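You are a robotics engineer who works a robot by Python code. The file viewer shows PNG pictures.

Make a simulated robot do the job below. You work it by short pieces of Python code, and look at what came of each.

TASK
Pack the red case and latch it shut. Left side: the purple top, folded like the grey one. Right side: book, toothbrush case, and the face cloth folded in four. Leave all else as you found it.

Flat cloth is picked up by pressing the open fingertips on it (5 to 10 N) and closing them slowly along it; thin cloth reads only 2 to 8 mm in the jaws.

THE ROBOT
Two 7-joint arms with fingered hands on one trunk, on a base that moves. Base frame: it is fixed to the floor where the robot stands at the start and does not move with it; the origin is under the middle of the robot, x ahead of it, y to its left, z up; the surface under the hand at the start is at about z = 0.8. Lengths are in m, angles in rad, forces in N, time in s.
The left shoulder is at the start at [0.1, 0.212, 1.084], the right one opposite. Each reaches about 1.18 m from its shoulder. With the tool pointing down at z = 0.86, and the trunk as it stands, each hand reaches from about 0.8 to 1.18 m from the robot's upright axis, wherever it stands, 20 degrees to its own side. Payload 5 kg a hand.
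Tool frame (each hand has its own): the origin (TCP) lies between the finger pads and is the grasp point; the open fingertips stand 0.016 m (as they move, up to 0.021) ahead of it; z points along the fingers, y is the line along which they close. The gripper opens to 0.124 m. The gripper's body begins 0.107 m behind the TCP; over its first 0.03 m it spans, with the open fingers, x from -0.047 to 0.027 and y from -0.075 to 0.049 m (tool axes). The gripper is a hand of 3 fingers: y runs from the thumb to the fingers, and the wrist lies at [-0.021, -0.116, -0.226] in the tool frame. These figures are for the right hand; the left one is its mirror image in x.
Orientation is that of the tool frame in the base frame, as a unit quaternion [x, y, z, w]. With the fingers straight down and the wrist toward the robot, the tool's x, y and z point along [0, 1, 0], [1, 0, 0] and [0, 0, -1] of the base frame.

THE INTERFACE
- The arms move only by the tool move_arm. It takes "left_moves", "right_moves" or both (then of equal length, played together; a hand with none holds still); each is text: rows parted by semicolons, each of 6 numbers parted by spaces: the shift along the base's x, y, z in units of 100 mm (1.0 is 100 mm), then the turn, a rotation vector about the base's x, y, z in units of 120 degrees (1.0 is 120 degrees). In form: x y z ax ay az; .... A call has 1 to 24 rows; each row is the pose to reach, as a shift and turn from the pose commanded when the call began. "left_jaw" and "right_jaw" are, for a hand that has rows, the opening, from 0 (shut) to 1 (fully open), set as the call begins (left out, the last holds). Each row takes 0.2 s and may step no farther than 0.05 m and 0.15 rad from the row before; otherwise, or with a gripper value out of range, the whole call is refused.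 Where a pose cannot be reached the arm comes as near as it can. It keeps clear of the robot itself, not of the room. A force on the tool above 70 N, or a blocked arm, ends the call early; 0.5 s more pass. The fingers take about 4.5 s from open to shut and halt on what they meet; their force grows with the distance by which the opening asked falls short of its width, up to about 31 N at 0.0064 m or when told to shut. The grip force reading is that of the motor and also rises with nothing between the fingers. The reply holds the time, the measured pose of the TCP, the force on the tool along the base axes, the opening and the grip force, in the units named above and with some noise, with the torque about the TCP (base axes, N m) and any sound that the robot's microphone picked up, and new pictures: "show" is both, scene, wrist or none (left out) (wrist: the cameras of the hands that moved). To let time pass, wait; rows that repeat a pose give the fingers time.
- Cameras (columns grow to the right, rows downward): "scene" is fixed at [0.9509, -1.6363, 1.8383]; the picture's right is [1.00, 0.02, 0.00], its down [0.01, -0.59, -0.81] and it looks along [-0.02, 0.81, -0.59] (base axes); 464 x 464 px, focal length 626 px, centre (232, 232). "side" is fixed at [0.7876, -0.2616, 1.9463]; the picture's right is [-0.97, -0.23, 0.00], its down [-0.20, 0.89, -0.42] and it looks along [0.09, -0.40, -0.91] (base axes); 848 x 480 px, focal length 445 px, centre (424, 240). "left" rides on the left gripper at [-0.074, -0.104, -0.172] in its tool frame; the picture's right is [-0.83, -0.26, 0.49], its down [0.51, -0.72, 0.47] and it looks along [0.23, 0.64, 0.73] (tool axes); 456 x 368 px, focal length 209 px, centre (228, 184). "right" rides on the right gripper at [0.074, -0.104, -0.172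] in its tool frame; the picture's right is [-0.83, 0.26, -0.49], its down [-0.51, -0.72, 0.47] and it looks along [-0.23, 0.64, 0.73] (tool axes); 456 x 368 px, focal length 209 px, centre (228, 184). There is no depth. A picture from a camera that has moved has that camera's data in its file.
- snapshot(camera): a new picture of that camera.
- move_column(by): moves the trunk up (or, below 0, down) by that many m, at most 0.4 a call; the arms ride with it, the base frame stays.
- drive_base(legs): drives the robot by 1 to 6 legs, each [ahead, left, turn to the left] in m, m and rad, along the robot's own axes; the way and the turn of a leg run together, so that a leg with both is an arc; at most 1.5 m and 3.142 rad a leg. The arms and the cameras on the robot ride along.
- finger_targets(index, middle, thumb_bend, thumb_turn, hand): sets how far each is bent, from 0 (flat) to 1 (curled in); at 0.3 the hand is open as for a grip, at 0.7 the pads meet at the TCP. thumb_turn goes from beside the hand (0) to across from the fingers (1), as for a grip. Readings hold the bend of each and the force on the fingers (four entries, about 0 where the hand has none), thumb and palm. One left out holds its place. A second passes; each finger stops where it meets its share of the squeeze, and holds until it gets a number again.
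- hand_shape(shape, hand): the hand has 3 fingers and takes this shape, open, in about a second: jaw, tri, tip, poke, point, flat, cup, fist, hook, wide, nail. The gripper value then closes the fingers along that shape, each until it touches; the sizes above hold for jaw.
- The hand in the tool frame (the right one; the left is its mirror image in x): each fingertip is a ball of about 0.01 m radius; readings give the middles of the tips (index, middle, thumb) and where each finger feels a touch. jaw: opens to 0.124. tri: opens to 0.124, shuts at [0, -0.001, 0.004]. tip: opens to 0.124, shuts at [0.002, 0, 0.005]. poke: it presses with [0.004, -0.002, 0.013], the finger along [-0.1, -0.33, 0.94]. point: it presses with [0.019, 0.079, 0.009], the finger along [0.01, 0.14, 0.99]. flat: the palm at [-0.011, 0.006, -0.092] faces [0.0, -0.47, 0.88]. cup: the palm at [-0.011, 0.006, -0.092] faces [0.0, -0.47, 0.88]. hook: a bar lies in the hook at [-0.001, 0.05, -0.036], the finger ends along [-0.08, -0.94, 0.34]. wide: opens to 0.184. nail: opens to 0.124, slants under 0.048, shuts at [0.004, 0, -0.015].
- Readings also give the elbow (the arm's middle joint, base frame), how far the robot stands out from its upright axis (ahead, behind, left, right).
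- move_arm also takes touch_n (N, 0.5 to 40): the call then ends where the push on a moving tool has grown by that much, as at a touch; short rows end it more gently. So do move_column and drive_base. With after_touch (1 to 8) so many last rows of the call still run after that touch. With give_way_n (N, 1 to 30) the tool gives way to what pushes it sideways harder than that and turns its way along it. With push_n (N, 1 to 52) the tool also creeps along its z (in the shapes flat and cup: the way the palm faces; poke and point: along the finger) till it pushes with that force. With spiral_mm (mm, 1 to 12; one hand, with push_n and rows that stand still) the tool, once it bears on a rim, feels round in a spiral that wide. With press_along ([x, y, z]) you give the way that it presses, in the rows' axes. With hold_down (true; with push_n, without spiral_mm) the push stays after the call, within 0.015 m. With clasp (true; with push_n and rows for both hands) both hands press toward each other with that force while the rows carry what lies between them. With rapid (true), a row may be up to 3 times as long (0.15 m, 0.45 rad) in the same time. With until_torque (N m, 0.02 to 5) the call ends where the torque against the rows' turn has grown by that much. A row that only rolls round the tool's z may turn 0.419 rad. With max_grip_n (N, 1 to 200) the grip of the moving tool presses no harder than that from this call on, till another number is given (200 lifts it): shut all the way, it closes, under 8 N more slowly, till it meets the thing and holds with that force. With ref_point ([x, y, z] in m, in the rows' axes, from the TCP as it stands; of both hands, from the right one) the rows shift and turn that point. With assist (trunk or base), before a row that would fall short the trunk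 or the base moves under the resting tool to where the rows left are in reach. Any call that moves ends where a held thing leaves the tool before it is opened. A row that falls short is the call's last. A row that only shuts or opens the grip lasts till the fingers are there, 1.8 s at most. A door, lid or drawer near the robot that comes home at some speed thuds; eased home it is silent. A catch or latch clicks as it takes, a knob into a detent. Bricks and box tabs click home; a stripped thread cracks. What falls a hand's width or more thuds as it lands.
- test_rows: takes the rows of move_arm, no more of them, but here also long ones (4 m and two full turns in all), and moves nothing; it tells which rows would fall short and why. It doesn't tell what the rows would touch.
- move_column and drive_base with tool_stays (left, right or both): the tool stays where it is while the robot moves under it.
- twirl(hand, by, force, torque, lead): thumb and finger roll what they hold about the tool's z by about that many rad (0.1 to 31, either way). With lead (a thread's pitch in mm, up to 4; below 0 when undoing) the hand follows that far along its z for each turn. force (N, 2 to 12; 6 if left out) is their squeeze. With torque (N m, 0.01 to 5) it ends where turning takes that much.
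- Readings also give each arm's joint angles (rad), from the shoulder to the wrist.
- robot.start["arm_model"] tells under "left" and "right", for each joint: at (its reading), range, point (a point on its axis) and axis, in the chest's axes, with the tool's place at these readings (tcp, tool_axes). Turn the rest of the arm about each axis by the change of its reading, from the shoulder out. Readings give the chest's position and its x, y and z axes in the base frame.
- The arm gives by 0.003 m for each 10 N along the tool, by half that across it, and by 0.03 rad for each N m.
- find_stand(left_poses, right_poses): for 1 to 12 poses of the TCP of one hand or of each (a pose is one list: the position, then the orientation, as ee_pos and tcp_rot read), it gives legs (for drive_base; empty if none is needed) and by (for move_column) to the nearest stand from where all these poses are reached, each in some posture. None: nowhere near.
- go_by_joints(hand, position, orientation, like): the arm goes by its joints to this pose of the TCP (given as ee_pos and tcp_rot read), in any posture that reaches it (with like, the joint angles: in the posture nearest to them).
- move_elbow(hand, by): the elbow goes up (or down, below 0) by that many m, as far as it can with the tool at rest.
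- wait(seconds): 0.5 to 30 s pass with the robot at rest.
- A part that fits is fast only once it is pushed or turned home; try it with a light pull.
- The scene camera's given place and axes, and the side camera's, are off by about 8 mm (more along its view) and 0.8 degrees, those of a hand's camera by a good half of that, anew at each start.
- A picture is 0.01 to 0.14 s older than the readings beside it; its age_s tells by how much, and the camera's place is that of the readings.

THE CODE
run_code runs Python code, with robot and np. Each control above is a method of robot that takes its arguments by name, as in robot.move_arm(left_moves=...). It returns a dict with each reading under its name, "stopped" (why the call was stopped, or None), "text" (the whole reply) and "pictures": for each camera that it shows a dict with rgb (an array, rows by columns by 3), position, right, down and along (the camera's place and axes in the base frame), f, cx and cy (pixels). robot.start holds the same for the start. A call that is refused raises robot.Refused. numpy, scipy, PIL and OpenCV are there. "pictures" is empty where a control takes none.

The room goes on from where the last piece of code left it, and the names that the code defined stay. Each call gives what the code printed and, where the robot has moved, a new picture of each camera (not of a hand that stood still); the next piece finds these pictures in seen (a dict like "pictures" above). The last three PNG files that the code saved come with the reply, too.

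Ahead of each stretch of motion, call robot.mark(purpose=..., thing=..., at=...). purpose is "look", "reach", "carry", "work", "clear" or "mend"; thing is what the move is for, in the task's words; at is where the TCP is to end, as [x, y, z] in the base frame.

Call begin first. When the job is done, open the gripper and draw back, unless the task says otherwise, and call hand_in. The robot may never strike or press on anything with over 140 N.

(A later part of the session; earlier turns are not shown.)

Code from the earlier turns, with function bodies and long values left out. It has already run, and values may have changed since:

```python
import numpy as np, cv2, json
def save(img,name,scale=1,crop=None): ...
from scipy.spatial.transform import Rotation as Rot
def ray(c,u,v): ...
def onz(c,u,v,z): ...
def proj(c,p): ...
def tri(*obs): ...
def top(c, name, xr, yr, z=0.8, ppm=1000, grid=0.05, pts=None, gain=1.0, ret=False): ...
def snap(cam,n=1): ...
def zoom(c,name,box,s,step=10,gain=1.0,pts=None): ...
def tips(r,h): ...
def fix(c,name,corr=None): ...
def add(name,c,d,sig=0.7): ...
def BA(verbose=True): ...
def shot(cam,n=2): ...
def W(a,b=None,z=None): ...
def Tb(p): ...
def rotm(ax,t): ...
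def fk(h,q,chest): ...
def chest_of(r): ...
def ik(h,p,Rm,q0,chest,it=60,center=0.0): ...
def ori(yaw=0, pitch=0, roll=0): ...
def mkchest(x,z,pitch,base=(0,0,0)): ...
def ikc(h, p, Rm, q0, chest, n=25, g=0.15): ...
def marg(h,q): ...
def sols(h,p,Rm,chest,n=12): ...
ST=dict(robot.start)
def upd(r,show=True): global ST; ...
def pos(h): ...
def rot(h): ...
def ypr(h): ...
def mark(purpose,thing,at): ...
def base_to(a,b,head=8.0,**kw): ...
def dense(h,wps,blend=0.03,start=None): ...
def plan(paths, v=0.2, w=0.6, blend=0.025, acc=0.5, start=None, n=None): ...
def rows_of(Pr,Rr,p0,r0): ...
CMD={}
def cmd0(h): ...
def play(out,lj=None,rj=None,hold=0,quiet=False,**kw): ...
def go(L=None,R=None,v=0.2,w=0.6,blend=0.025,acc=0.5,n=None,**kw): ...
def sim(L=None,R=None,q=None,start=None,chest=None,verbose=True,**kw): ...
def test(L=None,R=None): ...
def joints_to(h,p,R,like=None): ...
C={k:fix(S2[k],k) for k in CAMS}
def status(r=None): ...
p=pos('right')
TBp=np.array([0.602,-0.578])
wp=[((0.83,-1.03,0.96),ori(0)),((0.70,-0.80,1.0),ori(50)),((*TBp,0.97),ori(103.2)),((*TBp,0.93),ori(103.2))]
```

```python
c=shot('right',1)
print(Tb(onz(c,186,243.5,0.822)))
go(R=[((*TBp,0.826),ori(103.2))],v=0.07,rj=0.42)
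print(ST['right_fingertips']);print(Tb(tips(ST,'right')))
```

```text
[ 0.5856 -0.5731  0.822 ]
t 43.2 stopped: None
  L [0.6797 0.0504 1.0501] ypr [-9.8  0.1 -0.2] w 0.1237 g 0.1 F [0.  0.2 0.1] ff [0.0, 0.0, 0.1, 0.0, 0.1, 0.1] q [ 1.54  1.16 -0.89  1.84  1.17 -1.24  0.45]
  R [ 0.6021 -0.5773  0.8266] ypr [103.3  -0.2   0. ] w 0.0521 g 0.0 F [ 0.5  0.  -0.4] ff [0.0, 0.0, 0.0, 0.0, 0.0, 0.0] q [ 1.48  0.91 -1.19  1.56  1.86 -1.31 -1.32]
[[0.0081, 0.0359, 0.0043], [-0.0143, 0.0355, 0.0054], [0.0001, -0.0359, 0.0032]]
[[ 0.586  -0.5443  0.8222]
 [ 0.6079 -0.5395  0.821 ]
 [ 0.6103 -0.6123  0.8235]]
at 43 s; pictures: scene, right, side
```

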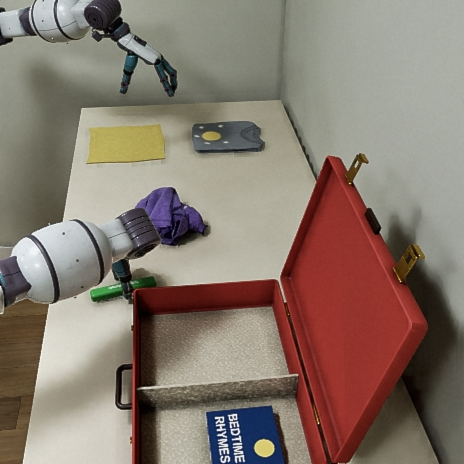

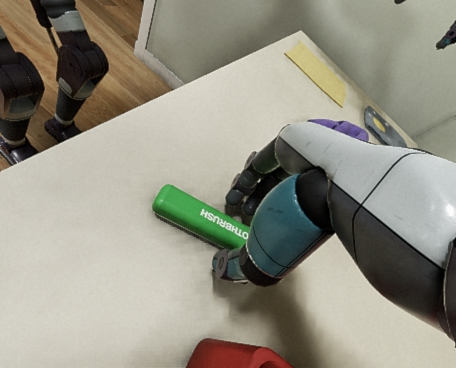

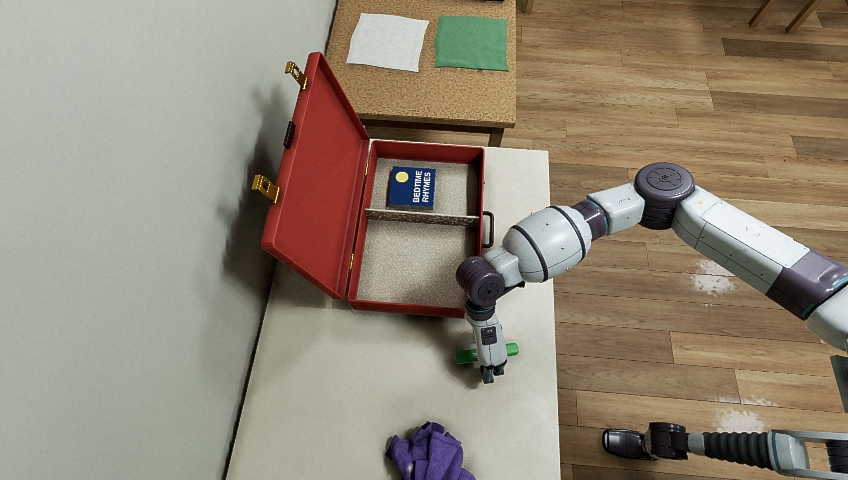

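```python
go(R=[((*TBp,0.8175),ori(103.2))],n=2,quiet=True)
go(R=[((*TBp,0.8175),ori(103.2))],n=1,hold=3,rj=0.1,max_grip_n=10)
if 0.02<ST['right_gripper_width']<0.035:
    mark('carry','toothbrush case',(0.712,-1.04,0.827))
    wp=[((0.595,-0.575,0.95),ori(103.2)),((0.712,-1.04,0.97),ori(0)),((0.712,-1.04,0.90),ori(0))]
    sim(R=wp)
    go(R=wp,v=0.22,w=0.7)
```

```text
t 45.7 stopped: None
  > left_mean force: [0.03, 0.17, 0.03]
  > right_mean force: [0.25, -0.02, 0.34]
  > right_touch: [[0.0083, 0.0143, 0.005], [-0.0153, 0.014, 0.0052], [0.0001, -0.0164, 0.0022]]
  L [0.6798 0.0504 1.05  ] ypr [-9.8  0.1 -0.2] w 0.1237 g 0.0 F [0.  0.2 0. ] ff [0.1, 0.1, 0.0, 0.0, 0.0, 0.0] q [ 1.54  1.16 -0.89  1.84  1.17 -1.24  0.45]
  R [ 0.6022 -0.5776  0.8176] ypr [103.3  -0.3   0.1] w 0.0257 g 10.0 F [ 0.1 -0.4  0.1] ff [5.7, 3.4, 0.1, 0.0, 9.1, 0.0] q [ 1.47  0.9  -1.19  1.55  1.86 -1.3  -1.33]
right rows 23 min margin 0.63 max err 0.000 q end [ 1.28  1.14 -0.7   1.16  1.34 -0.97 -0.16] elbow end [ 0.16 -0.97  1.12] elbow zmin 1.09
t 50.2 stopped: None
  > right_touch: [[0.0089, 0.014, 0.0054], [-0.0163, 0.0139, 0.0054], [-0.0001, -0.0162, 0.0046]]
  L [0.6796 0.0505 1.0503] ypr [-9.8  0.1 -0.2] w 0.1237 g 0.0 F [0.1 0.4 0.1] ff [0.0, 0.0, 0.0, 0.0, 0.0, 0.1] q [ 1.54  1.16 -0.89  1.84  1.17 -1.24  0.45]
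  R [ 0.7118 -1.0398  0.9005] ypr [ 0.3 -0.1 -0.2] w 0.0248 g 9.9 F [ 0.   0.1 -0.4] ff [5.4, 3.4, 0.0, 0.0, 8.8, 0.1] q [ 1.55  1.22 -1.15  1.16  1.52 -0.84 -0.14]
at 50 s; pictures: scene, right, side
```

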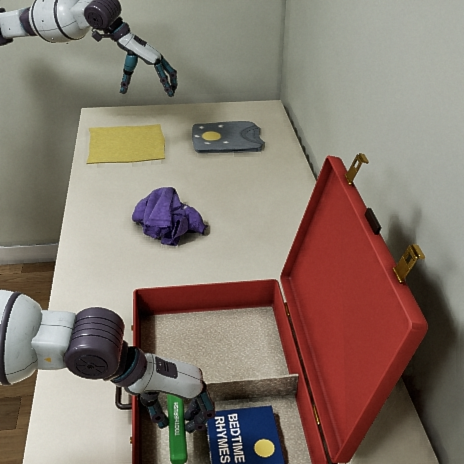

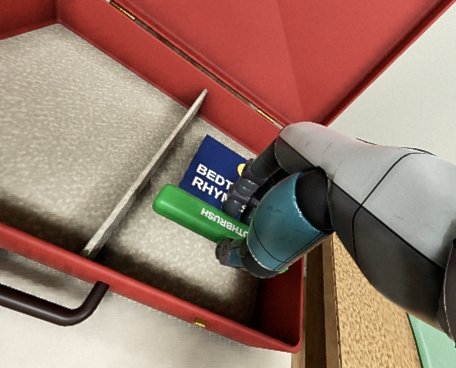

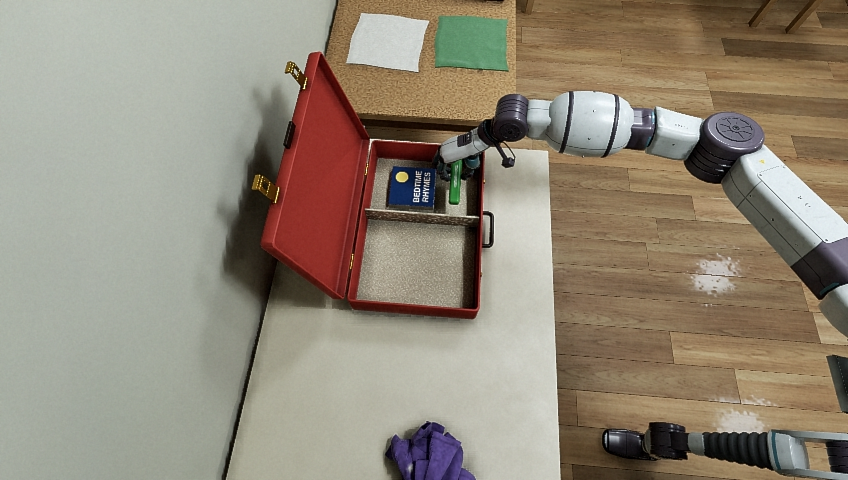

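```python
go(R=[((0.714,-1.04,0.836),ori(0))],v=0.1,quiet=True)
r=go(R=[((0.714,-1.04,0.816),ori(0))],v=0.025,touch_n=2.5)
if pos('right')[2]<0.831:
    mark('clear','toothbrush case',(0.70,-1.03,0.95))
    go(R=[(pos('right'),None)],n=1,hold=1,rj=0.35,quiet=True)
    go(R=[((0.714,-1.04,0.93),ori(0)),((0.62,-0.75,1.02),ori(15))],v=0.2)
```

```text
t 52.7 stopped: stopped in row 3 (right hand): the force on the tool changed by as much as was asked; the commanded pose now lies on the row's line, as far along as the tool got
  > right_touch: [[0.0097, 0.0139, 0.0049], [-0.0159, 0.0135, 0.0051], [-0.001, -0.0163, 0.0036]]
  L [0.6796 0.0505 1.0499] ypr [-9.8  0.1 -0.2] w 0.1237 g 0.0 F [0.  0.1 0.1] ff [0.0, 0.1, 0.0, 0.0, 0.0, 0.0] q [ 1.54  1.16 -0.89  1.84  1.17 -1.24  0.45]
  R [ 0.7139 -1.0383  0.8329] ypr [-0.1 -0.1 -0.1] w 0.0246 g 10.1 F [ 0.6 -0.3  0.2] ff [5.6, 3.4, 0.0, 0.0, 9.0, 0.1] q [ 1.48  1.18 -1.17  1.09  1.55 -0.74 -0.17]
at 53 s; pictures: scene, right, side
```

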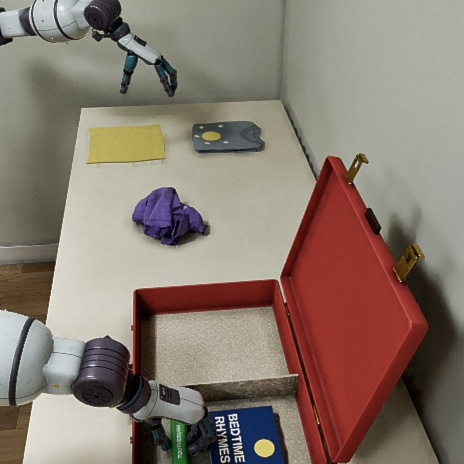

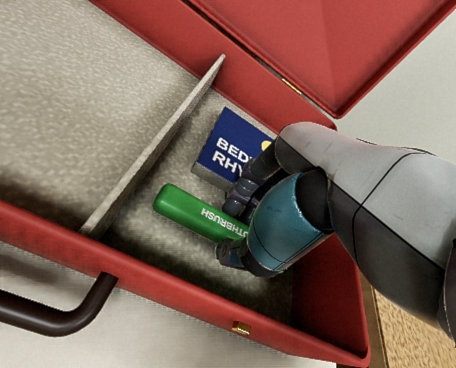

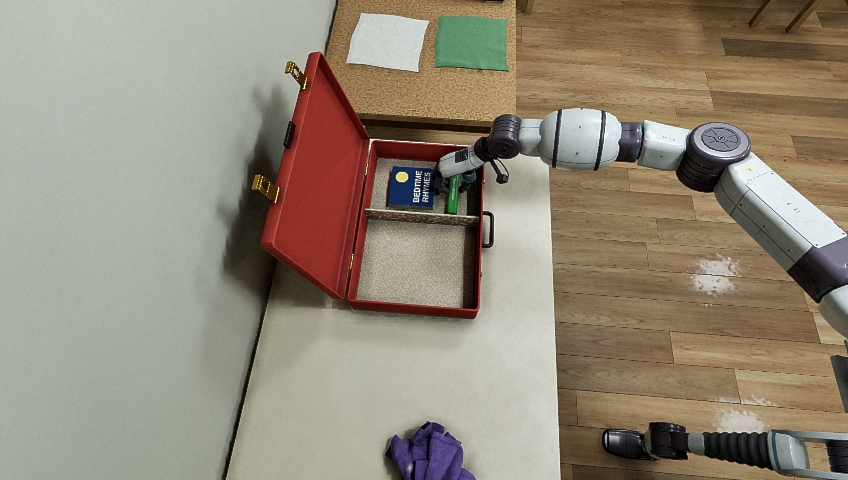

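```python
r=go(R=[((0.7135,-1.04,0.823),ori(0))],n=6,touch_n=3)
print(ST['right_wrist_torque'])
```

```text
t 53.9 stopped: stopped in row 4 (right hand): the force on the tool changed by as much as was asked; the commanded pose now lies on the row's line, as far along as the tool got
  > right_touch: [[0.0091, 0.014, 0.0052], [-0.016, 0.0134, 0.0048], [0.0004, -0.0167, 0.0047]]
  L [0.6797 0.0503 1.05  ] ypr [-9.8  0.1 -0.2] w 0.1237 g 0.1 F [-0.1  0.3 -0.2] ff [0.0, 0.0, 0.1, 0.1, 0.0, 0.1] q [ 1.54  1.16 -0.89  1.84  1.17 -1.24  0.45]
  R [ 0.7138 -1.0385  0.8329] ypr [-0.1 -0.1 -0.1] w 0.0246 g 9.8 F [0.6 0.2 0.9] ff [5.9, 3.6, 0.1, 0.0, 9.0, 0.0] q [ 1.48  1.18 -1.17  1.09  1.54 -0.74 -0.17]
[-0.03, 0.08, 0.0]
at 54 s; pictures: scene, side
```

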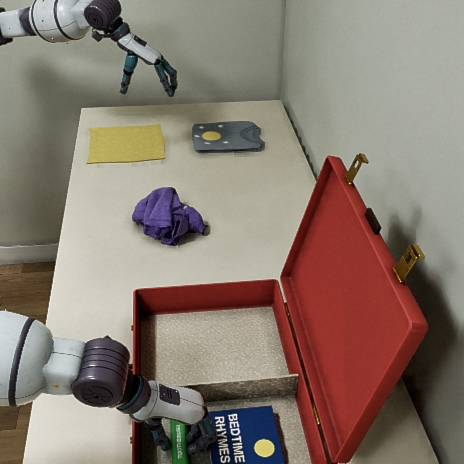

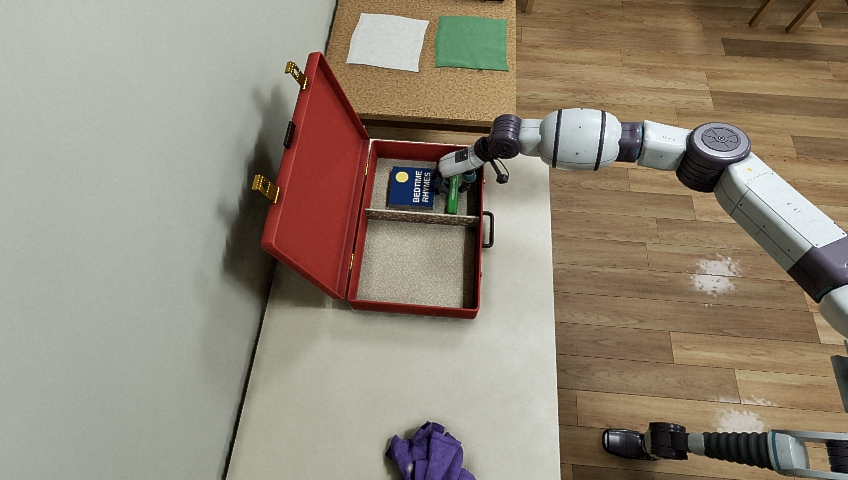

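```python
r=go(R=[((0.724,-1.039,0.833),ori(0)),((0.724,-1.039,0.820),ori(0))],v=0.025,blend=0,touch_n=3)
print(ST['right_wrist_torque'])
if pos('right')[2]<0.831:
    mark('clear','toothbrush case',(0.62,-0.75,1.02))
    go(R=[(pos('right'),None)],n=1,hold=1,rj=0.31)
    go(R=[((0.724,-1.04,0.94),ori(0)),((0.62,-0.75,1.02),ori(15))],v=0.2)
```

```text
t 55.3 stopped: stopped in row 4 (right hand): the force on the tool changed by as much as was asked; the commanded pose now lies on the row's line, as far along as the tool got
  > right_touch: [[0.0085, 0.013, 0.0043], [-0.0157, 0.0134, 0.0052], [0.0003, -0.0172, 0.0034]]
  L [0.6796 0.0505 1.05  ] ypr [-9.8  0.1 -0.2] w 0.1237 g 0.0 F [-0.1  0.1 -0.1] ff [0.0, 0.1, 0.0, 0.0, 0.0, 0.0] q [ 1.54  1.16 -0.89  1.84  1.17 -1.24  0.45]
  R [ 0.7239 -1.0377  0.8327] ypr [ 0.1  0.1 -0.1] w 0.0243 g 10.1 F [ 0.3 -0.1  0.5] ff [5.7, 3.7, 0.1, 0.0, 9.3, 0.0] q [ 1.48  1.15 -1.16  1.06  1.55 -0.75 -0.2 ]
[0.01, 0.03, 0.01]
at 55 s; pictures: scene, right, side
```

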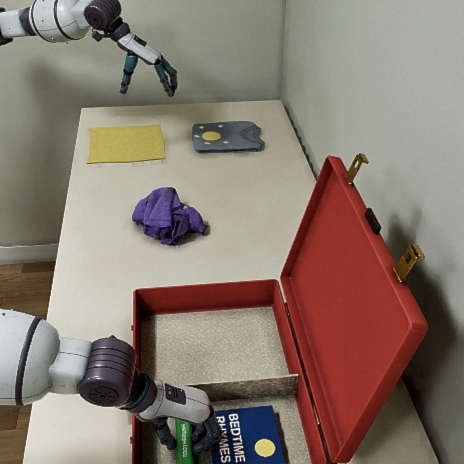

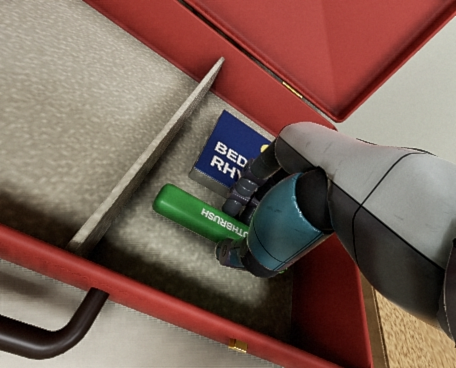

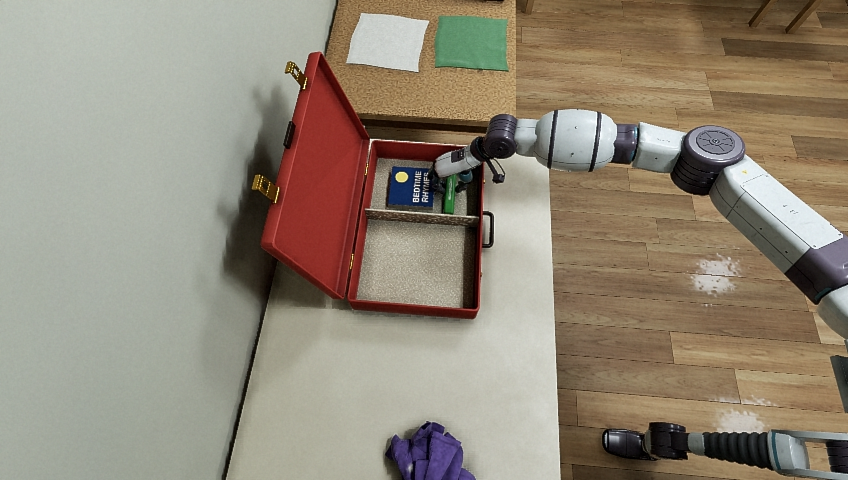

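```python
mark('clear','toothbrush case',(0.62,-0.75,1.02))
go(R=[(pos('right'),None)],n=1,hold=1,rj=0.31,quiet=True)
go(R=[((0.722,-1.04,0.95),ori(0)),((0.62,-0.72,1.03),ori(15))],v=0.2)
```

```text
t 60.3 stopped: None
  L [0.6799 0.0501 1.05  ] ypr [-9.8  0.1 -0.2] w 0.1237 g 0.1 F [ 0.   0.2 -0.1] ff [0.0, 0.0, 0.1, 0.0, 0.0, 0.0] q [ 1.53  1.16 -0.89  1.84  1.17 -1.24  0.45]
  R [ 0.6203 -0.7212  1.0294] ypr [15.  -0.1  0.2] w 0.0378 g 0.0 F [ 0.9 -0.2 -0.2] ff [0.1, 0.0, 0.0, 0.0, 0.1, 0.1] q [ 1.64  1.31 -1.11  1.95  1.28 -1.09  0.4 ]
at 60 s; pictures: scene, right, side
```

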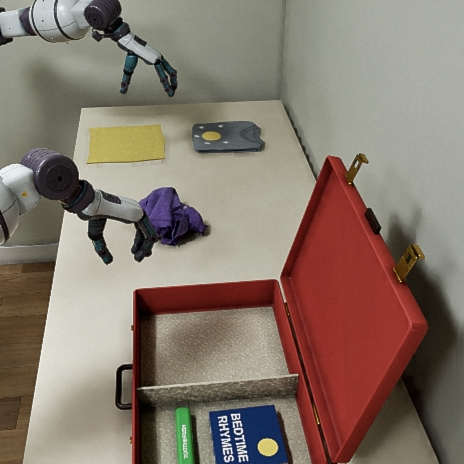

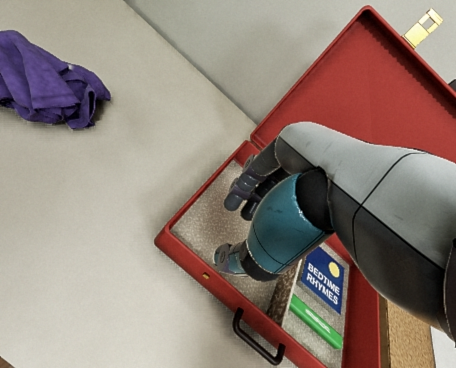

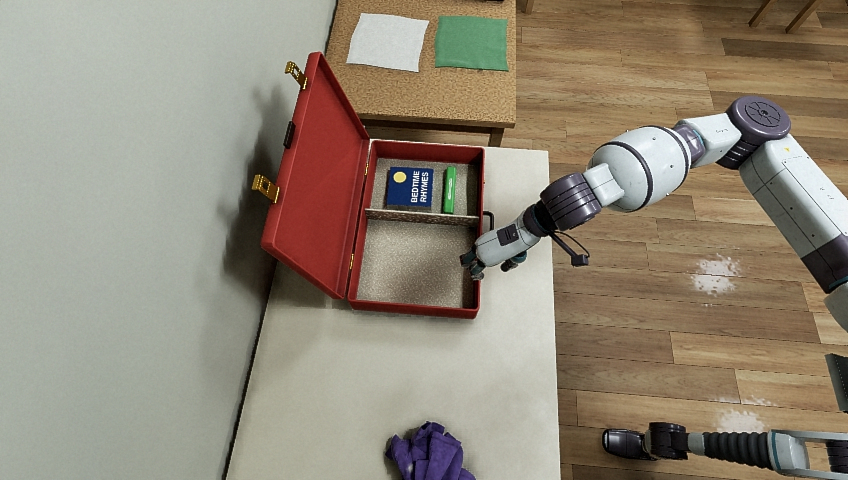

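```python
sc=C['scene'];sd=C['side']
print('wall base',Tb(onz(sc,30,262,0)),Tb(onz(sc,52,261.5,0)))
cl=shot('left',3)
def topT(c,name,ar,br,z=0.802,ppm=1500,grid=0.05,gain=1.0,pts=None):
    d=dict(c)
    for k in('position','right','down','along'): d[k]=Tb(c[k])
    return top(d,name,ar,br,z=z,ppm=ppm,grid=grid,gain=gain,pts=pts)
topT(cl,'a.png',(0.4,0.8),(-0.05,0.4),ppm=2000,gain=1.4)
topT(shot('scene',3),'b.png',(0.4,0.8),(-0.05,0.4),ppm=2000)
def chest_at(a,b,head=8.0,dz=0):
    x,y,th=ST['robot x, y, heading'];c=chest_of(ST)
    Rb=Rot.from_euler('z',np.radians(head)-th).as_matrix()
    return (Rb@(c[0]-np.array([x,y,0]))+W(a,b,0)+np.array([0,0,dz]),Rb@c[1])
QL=np.array([1.54,0.9,-1.2,1.84,0.8,-1.24,0.9]);QR=QL.copy()
def chk(chx,h,poses,q0=None):
    q=(QL if q0 is None else q0).copy();o=[]
    for p,R in poses:
        q,e=ikc(h,W(p),R.as_matrix(),q,chx,n=6);el=Tb(fk(h,q,chx)[2][3])
        o.append('m%.2f%s el(%.2f %.2f %.2f)'%(marg(h,q),'' if e<2e-3 else '!',*el))
    return ' | '.join(o)
for a0,b0 in((-0.2,-0.1),(-0.2,0.0),(-0.28,-0.1),(-0.28,0.0),(-0.28,0.1)):
    chx=chest_at(a0,b0);print(a0,b0)
    print(' L',chk(chx,'left',[((0.69,0.29,0.817),ori(-15)),((0.47,0.285,0.83),ori(-15,35))]))
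    print(' R',chk(chx,'right',[((0.69,0.09,0.817),ori(15)),((0.47,0.085,0.83),ori(15,35)),((0.53,0.29,0.82),ori(90)),((0.53,0.08,0.83),ori(90,35))]))
```

```text
wall base [0.0782 0.5888 0.    ] [0.178  0.5817 0.    ]
-0.2 -0.1
 L m1.10 el(0.15 0.45 1.06) | m0.50 el(-0.15 0.52 1.00)
 R m0.48 el(0.32 -0.31 1.07) | m0.59 el(0.09 -0.38 0.83) | m0.22 el(0.30 -0.19 1.08) | m0.66 el(0.20 -0.41 0.91)
-0.2 0.0
 L m1.06 el(0.18 0.52 1.06) | m0.40 el(-0.13 0.58 0.95)
 R m0.66 el(0.30 -0.30 1.06) | m0.46 el(0.03 -0.35 0.82) | m0.44 el(0.31 -0.20 1.06) | m0.75 el(0.16 -0.36 0.90)
-0.28 -0.1
 L m0.91 el(0.14 0.38 1.07) | m0.66 el(-0.15 0.52 1.00)
 R m0.31 el(0.24 -0.23 1.11) | m0.62 el(0.07 -0.39 0.87) | m0.05! el(0.21 -0.11 1.14) | m0.54 el(0.16 -0.35 0.95)
-0.28 0.0
 L m1.00 el(0.16 0.46 1.06) | m0.57 el(-0.13 0.57 0.94)
 R m0.52 el(0.24 -0.23 1.08) | m0.63 el(0.03 -0.36 0.87) | m0.31 el(0.23 -0.13 1.09) | m0.66 el(0.14 -0.31 0.94)
-0.28 0.1
 L m0.91 el(0.18 0.52 1.06) | m0.52 el(-0.10 0.62 0.90)
 R m0.69 el(0.22 -0.21 1.07) | m0.55 el(-0.02 -0.33 0.86) | m0.51 el(0.23 -0.13 1.06) | m0.71 el(0.12 -0.26 0.94)
at 60 s; pictures: a.png, b.png
```

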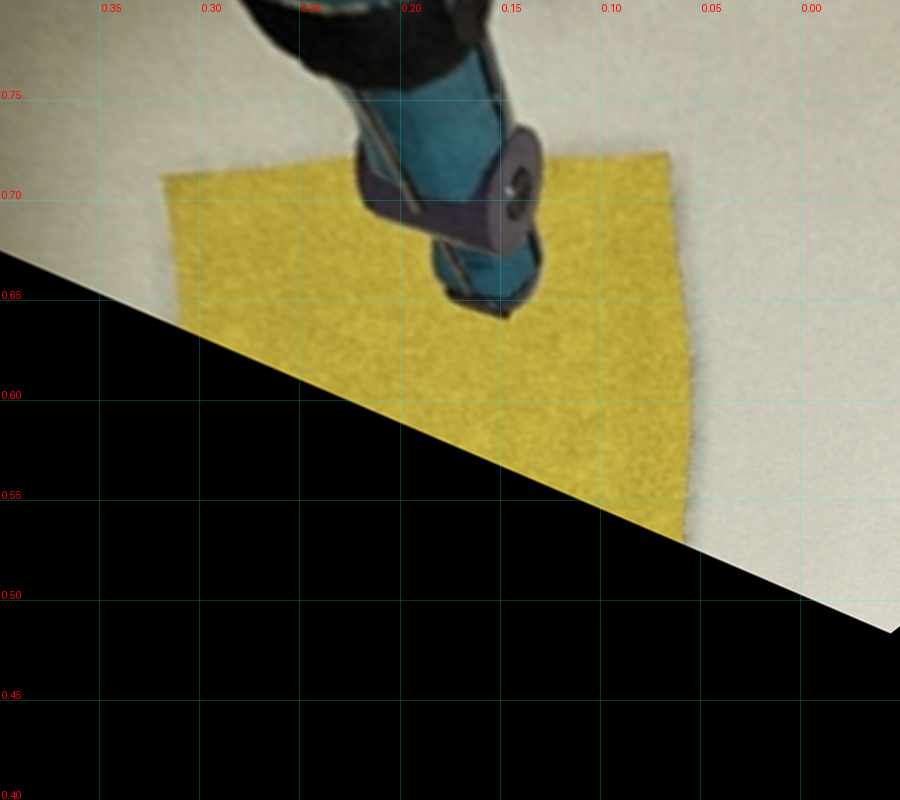

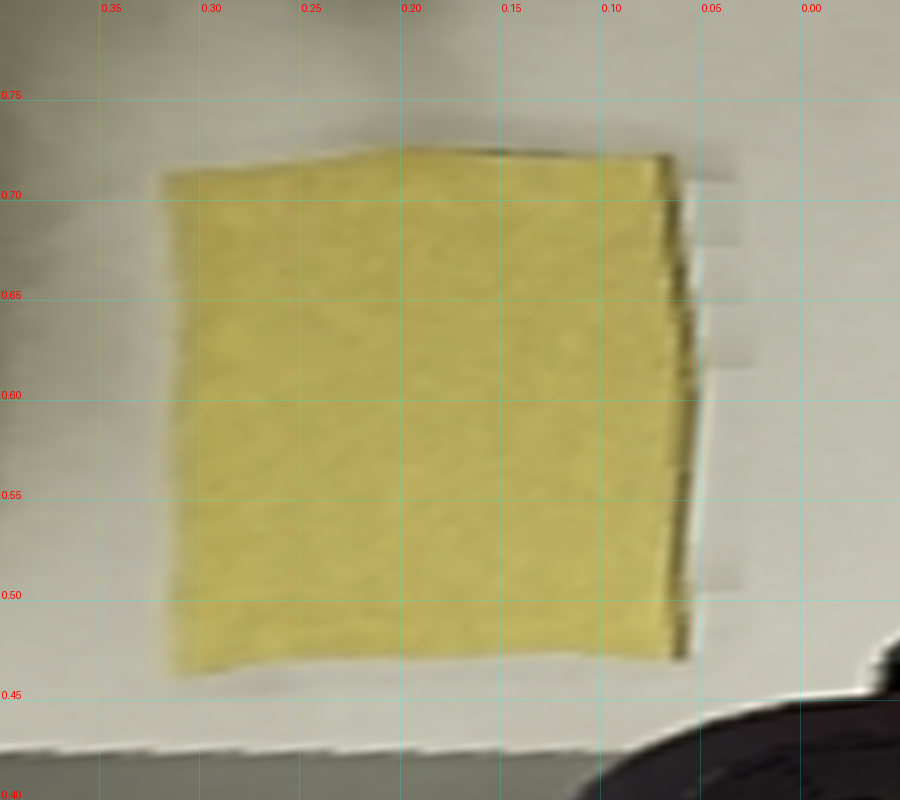

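```python
for a0,b0,hd in((-0.18,-0.2,8),(-0.18,-0.2,25),(-0.18,-0.25,35),(-0.15,-0.33,35)):
    chx=chest_at(a0,b0,hd);print(a0,b0,hd)
    print(' L',chk(chx,'left',[((0.69,0.29,0.817),ori(-15)),((0.47,0.285,0.83),ori(-15,35))]))
    print(' R',chk(chx,'right',[((0.69,0.09,0.817),ori(15)),((0.47,0.085,0.83),ori(15,35)),((0.53,0.29,0.82),ori(90)),((0.53,0.08,0.83),ori(90,35)),((0.42,0.12,0.8),ori(0,70))]))
```

```text
-0.18 -0.2 8
 L m1.10 el(0.14 0.38 1.07) | m0.61 el(-0.16 0.46 1.07)
 R m0.29 el(0.33 -0.32 1.09) | m0.47 el(0.14 -0.41 0.84) | m0.05! el(0.30 -0.21 1.10) | m0.55 el(0.24 -0.46 0.92) | m0.26 el(-0.00 -0.31 0.79)
-0.18 -0.2 25
 L m0.89 el(0.14 0.33 1.06) | m0.71 el(-0.16 0.46 1.05)
 R m0.70 el(0.39 -0.36 1.07) | m0.58 el(0.20 -0.42 0.84) | m0.42 el(0.37 -0.23 1.08) | m0.80 el(0.25 -0.46 0.89) | m0.35 el(-0.00 -0.31 0.78)
-0.18 -0.25 35
 L m0.53 el(0.16 0.23 1.09) | m0.89 el(-0.17 0.28 0.88)
 R m0.79 el(0.42 -0.37 1.07) | m0.57 el(0.25 -0.43 0.86) | m0.54 el(0.39 -0.24 1.06) | m0.84 el(0.26 -0.47 0.87) | m0.44 el(0.09 -0.34 0.79)
-0.15 -0.33 35
 L m0.40 el(0.18 0.16 1.10) | m0.95 el(-0.14 0.19 0.88)
 R m0.69 el(0.44 -0.38 1.08) | m0.49 el(0.29 -0.43 0.87) | m0.36 el(0.38 -0.23 1.09) | m0.83 el(0.33 -0.52 0.90) | m0.27 el(0.10 -0.34 0.80)
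at 60 s; pictures: none, as the robot has not moved
```

```python
mark('reach','face cloth',(0.69,0.19,0.82))
base_to(-0.18,-0.2,27,tool_stays='left');CMD.clear()
print(Tb(list(ST['robot x, y, heading'][:2])+[0]),np.degrees(ST['robot x, y, heading'][2]),Tb(ST['left_elbow']),Tb(ST['right_elbow']))
Lw=[((0.68,0.27,0.98),ori(-15)),((0.68,0.285,0.87),ori(-15))];Rw=[((0.66,-0.02,1.0),ori(15)),((0.685,0.095,0.87),ori(15))]
sim(L=Lw,R=Rw);test(L=Lw,R=Rw)
```

```text
t 64.4 stopped: None
  L [0.6775 0.0538 1.0503] ypr [-9.5 -0.2 -0.3] w 0.1237 g 0.0 F [ 0.1  0.3 -0.1] ff [0.1, 0.0, 0.1, 0.0, 0.0, 0.0] q [ 1.78  0.33 -1.07  1.29  1.   -1.28  0.34]
  R [ 0.5906 -0.353   1.0297] ypr [34.8 -0.   0.1] w 0.0378 g 0.1 F [ 0.1 -0.1  0.3] ff [0.1, 0.0, 0.0, 0.1, 0.0, 0.0] q [ 1.66  1.31 -1.13  1.96  1.28 -1.08  0.4 ]
[-0.1993 -0.2214  0.    ] 27.38738260725335 [0.1804 0.2705 1.15  ] [ 0.2276 -0.775   1.208 ]
left rows 15 min margin 0.75 max err 0.000 q end [ 1.62  0.43 -0.99  0.9   1.22 -1.01 -0.31] elbow end [0.13 0.3  1.09] elbow zmin 1.09
right rows 15 min margin 0.56 max err 0.000 q end [ 1.71  0.31 -1.36  1.22  0.7  -1.21  1.06] elbow end [ 0.39 -0.36  1.11] elbow zmin 1.11
every row is in reach
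left fingertips at the last pose, as now bent (base frame): [[0.703, 0.359, 0.866], [0.707, 0.384, 0.865], [0.562, 0.386, 0.868]]
right fingertips at the last pose, as now bent (base frame): [[0.687, 0.209, 0.865], [0.698, 0.187, 0.865], [0.637, 0.178, 0.866]]
at 64 s; pictures: scene, right, left, side
```

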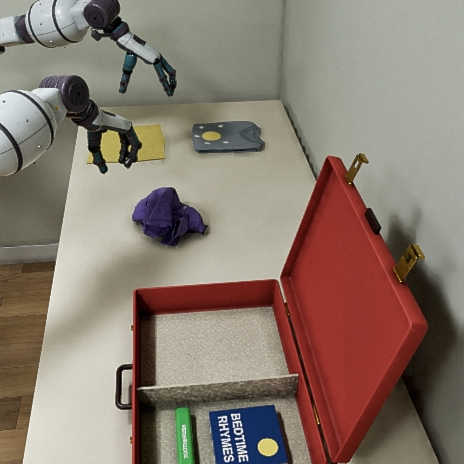

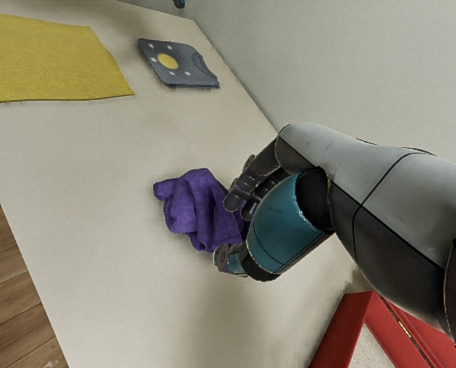

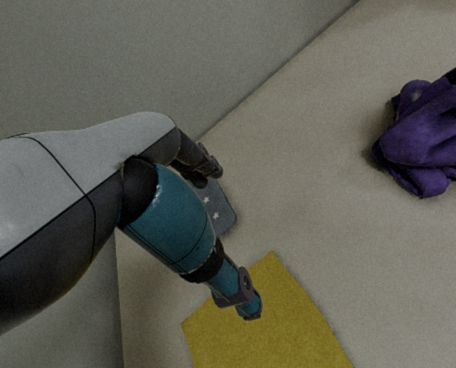

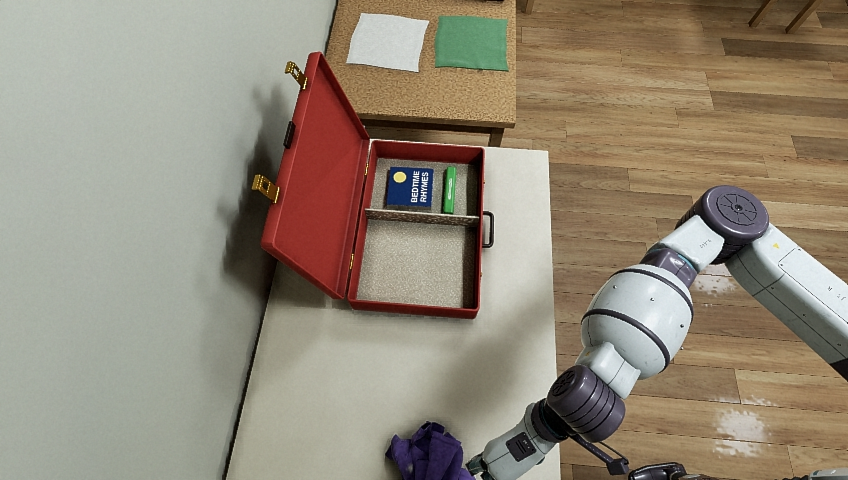

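```python
mark('reach','face cloth',(0.687,0.19,0.817))
Lw=[((0.68,0.28,0.97),ori(-15)),((0.684,0.288,0.87),ori(-15,1.5)),((0.684,0.288,0.826),ori(-15,1.5))]
Rw=[((0.66,-0.02,1.0),ori(15)),((0.69,0.092,0.87),ori(15,1.5)),((0.69,0.092,0.826),ori(15,1.5))]
go(L=Lw,R=Rw,v=0.2,lj=0.35,rj=0.35,max_grip_n=25)
print(Tb(tips(ST,'left')),Tb(tips(ST,'right')))
def look(names=('left','right'),box=None,s=2.6,gain={'left':1.4,'right':1.0,'scene':1.1,'side':1.0},n=2,pts=None):
    global C
    for i,k in enumerate(names):
        C[k]=shot(k,n);h,w=C[k]['rgb'].shape[:2]
        zoom(C[k],'abc'[i]+'.png',(0,0,w,h) if box is None else box[i],s if np.isscalar(s) else s[i],step=20,gain=gain[k],pts=pts)
look(box=[(140,120,456,368),(20,120,336,368)],s=3.2)
```

```text
t 68.1 stopped: None
  L [0.6838 0.2885 0.8261] ypr [-15.    1.5   0. ] w 0.0429 g 0.0 F [-0.1  0.3 -0.1] ff [0.0, 0.1, 0.0, 0.0, 0.0, 0.0] q [ 1.57  0.41 -0.97  0.83  1.23 -0.93 -0.38]
  R [0.689  0.0928 0.8265] ypr [14.8  1.2  0.1] w 0.0416 g 0.0 F [ 0.1 -0.   0.4] ff [0.0, 0.1, 0.0, 0.1, 0.0, 0.0] q [ 1.65  0.3  -1.35  1.18  0.62 -1.15  1.07]
[[0.7109 0.2727 0.8219]
 [0.7171 0.2946 0.822 ]
 [0.6529 0.2973 0.8209]] [[0.7164 0.1095 0.8222]
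 [0.7229 0.0864 0.8214]
 [0.6576 0.0846 0.8216]]
at 68 s; pictures: scene, right, left, side, a.png, b.png
```

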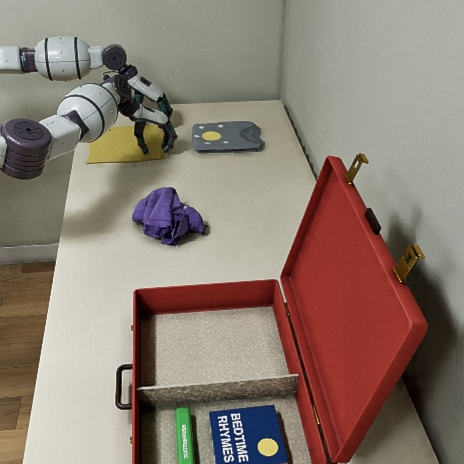

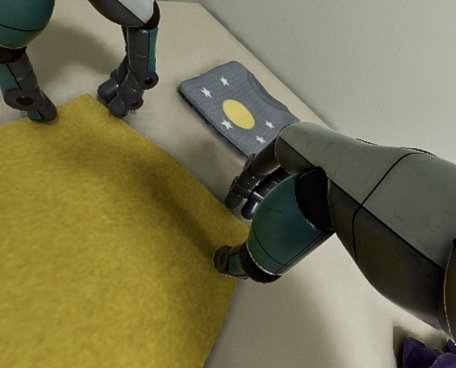

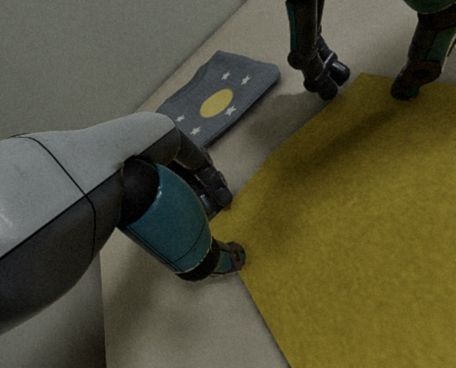

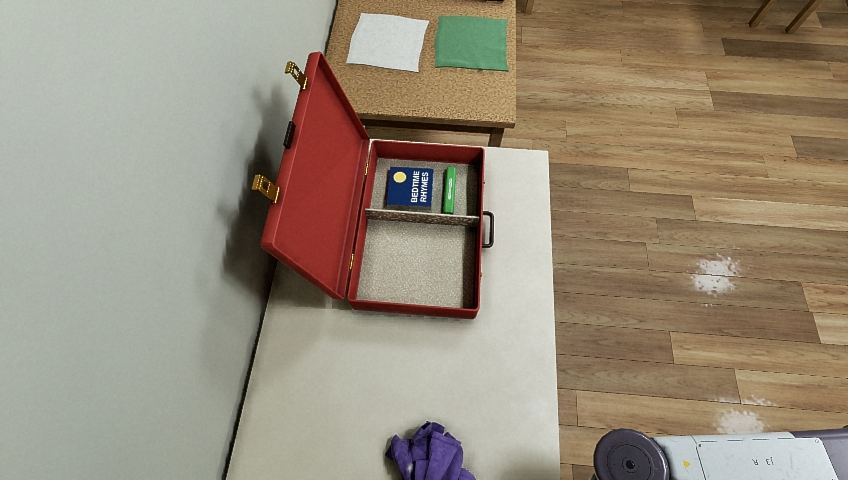

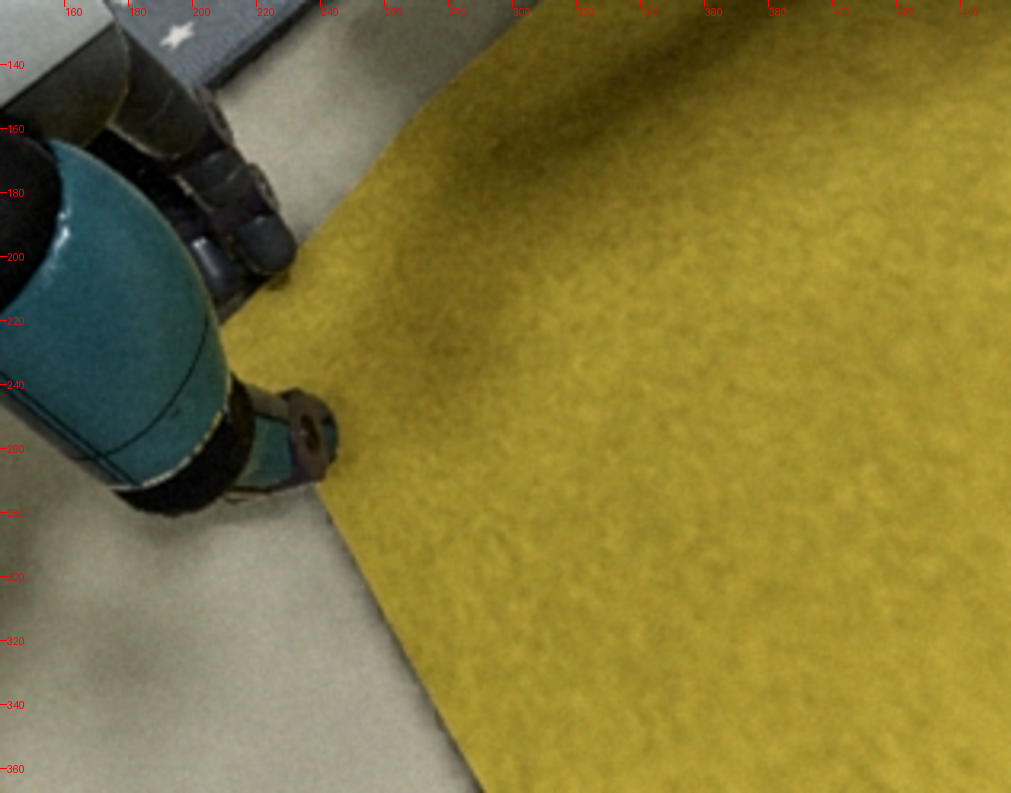

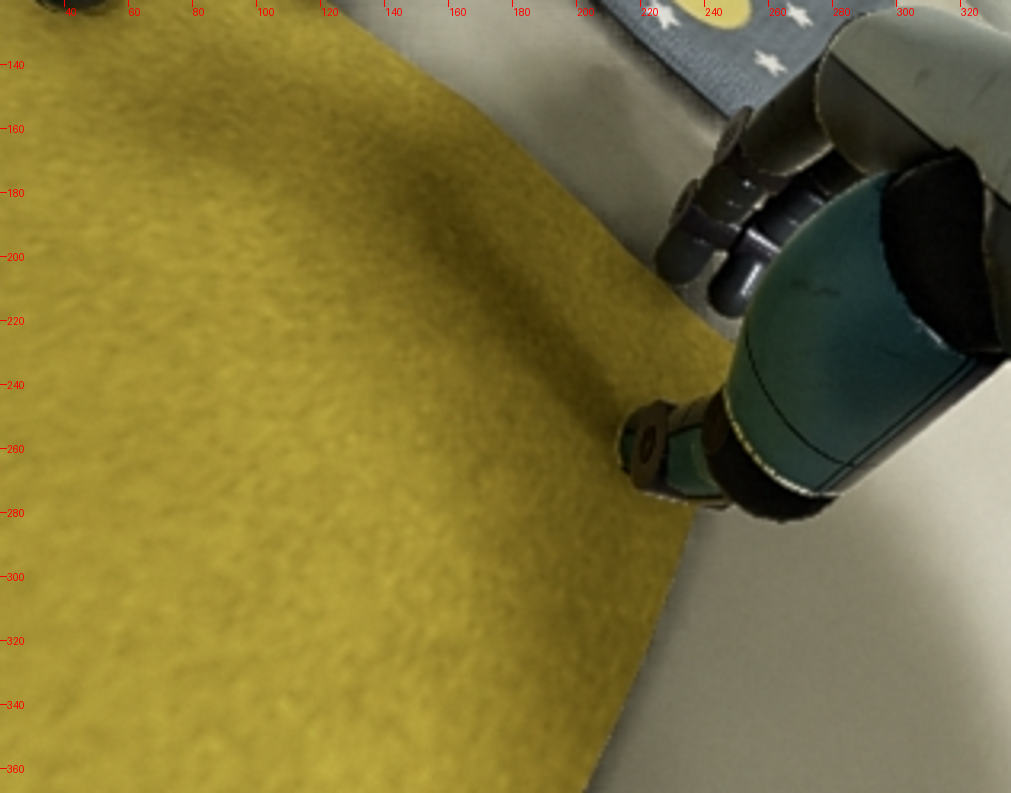

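```python
mark('work','face cloth',(0.687,0.19,0.816))
def still(hs,n,**kw):
    a={h+'_moves':'; '.join(['0 0 0 0 0 0']*n) for h in hs}
    for h in hs:
        if 'push_n' in kw: CMD.pop(h,None)
    return upd(robot.move_arm(**a,**kw))
B=('left','right')
r=still(B,6,push_n=6)
print(Tb(tips(ST,'left')),Tb(tips(ST,'right')))
```

```text
t 69.8 stopped: None
  > left_mean force: [0.14, 0.9, 3.45]
  > right_mean force: [0.49, 0.25, 2.37]
  L [0.6835 0.2878 0.821 ] ypr [-15.1   1.4   0. ] w 0.0448 g 0.2 F [0.5 1.3 5.6] ff [0.0, 0.0, 0.0, 0.0, 0.1, 0.0] q [ 1.57  0.4  -0.97  0.82  1.23 -0.93 -0.39]
  R [0.6895 0.0917 0.818 ] ypr [14.8  1.1  0. ] w 0.0429 g 0.0 F [0.7 0.  5. ] ff [0.1, 0.0, 0.1, 0.1, 0.0, 0.0] q [ 1.64  0.3  -1.35  1.17  0.62 -1.14  1.06]
[[0.7105 0.2719 0.8167]
 [0.7168 0.2938 0.8168]
 [0.6525 0.2975 0.8175]] [[0.7168 0.1084 0.8137]
 [0.7234 0.0853 0.8129]
 [0.658  0.0833 0.8142]]
at 70 s; pictures: scene, right, left, side
```

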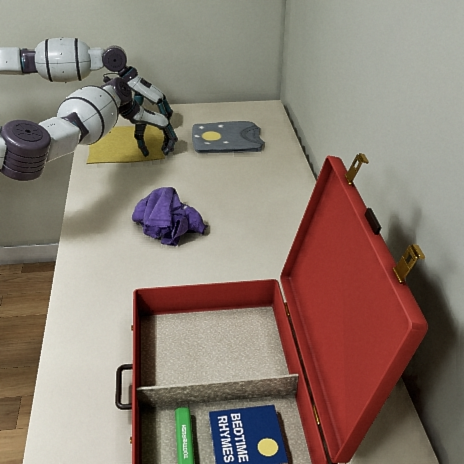

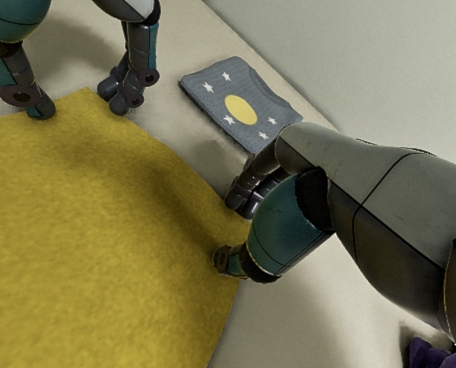

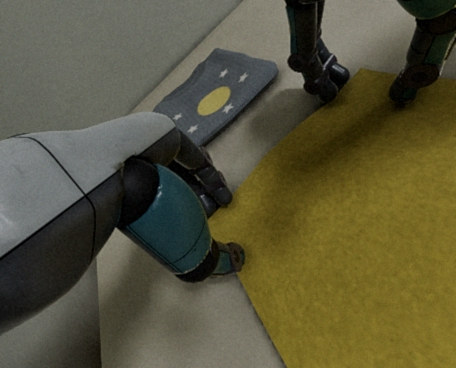

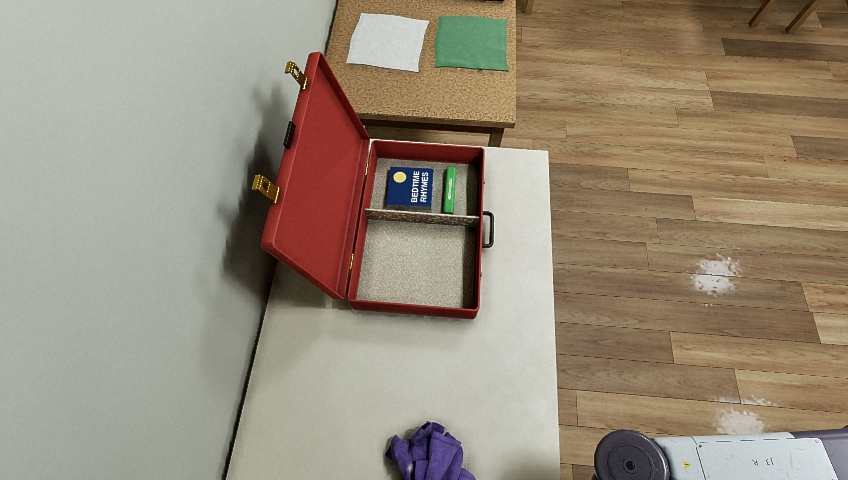

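```python
r=still(B,10,push_n=6,left_jaw=0,right_jaw=0)
print(Tb(tips(ST,'left')),Tb(tips(ST,'right')))
look(box=[(160,30,456,300),(0,30,296,300)],s=3.6)
```

```text
t 74.0 stopped: None
  > left_mean force: [0.12, -0.57, 5.78]
  > right_mean force: [-0.45, 2.68, 5.62]
  L [0.6835 0.2873 0.8211] ypr [-15.1   1.6  -0.1] w 0.0 g 24.5 F [ 0.4 -0.3  7.1] ff [0.1, 0.0, 0.1, 0.0, 0.0, 0.0] q [ 1.57  0.4  -0.97  0.82  1.23 -0.92 -0.39]
  R [0.689  0.0935 0.8178] ypr [14.8  1.3  0.2] w 0.0 g 24.4 F [-0.1  2.5  6. ] ff [0.1, 0.0, 0.1, 0.0, 0.0, 0.0] q [ 1.64  0.29 -1.34  1.17  0.61 -1.14  1.06]
[[0.6851 0.2779 0.8161]
 [0.6884 0.3023 0.8182]
 [0.6695 0.2891 0.8168]] [[0.6949 0.1004 0.8129]
 [0.6972 0.079  0.8123]
 [0.6763 0.0879 0.8138]]
at 74 s; pictures: scene, right, left, side, a.png, b.png
```

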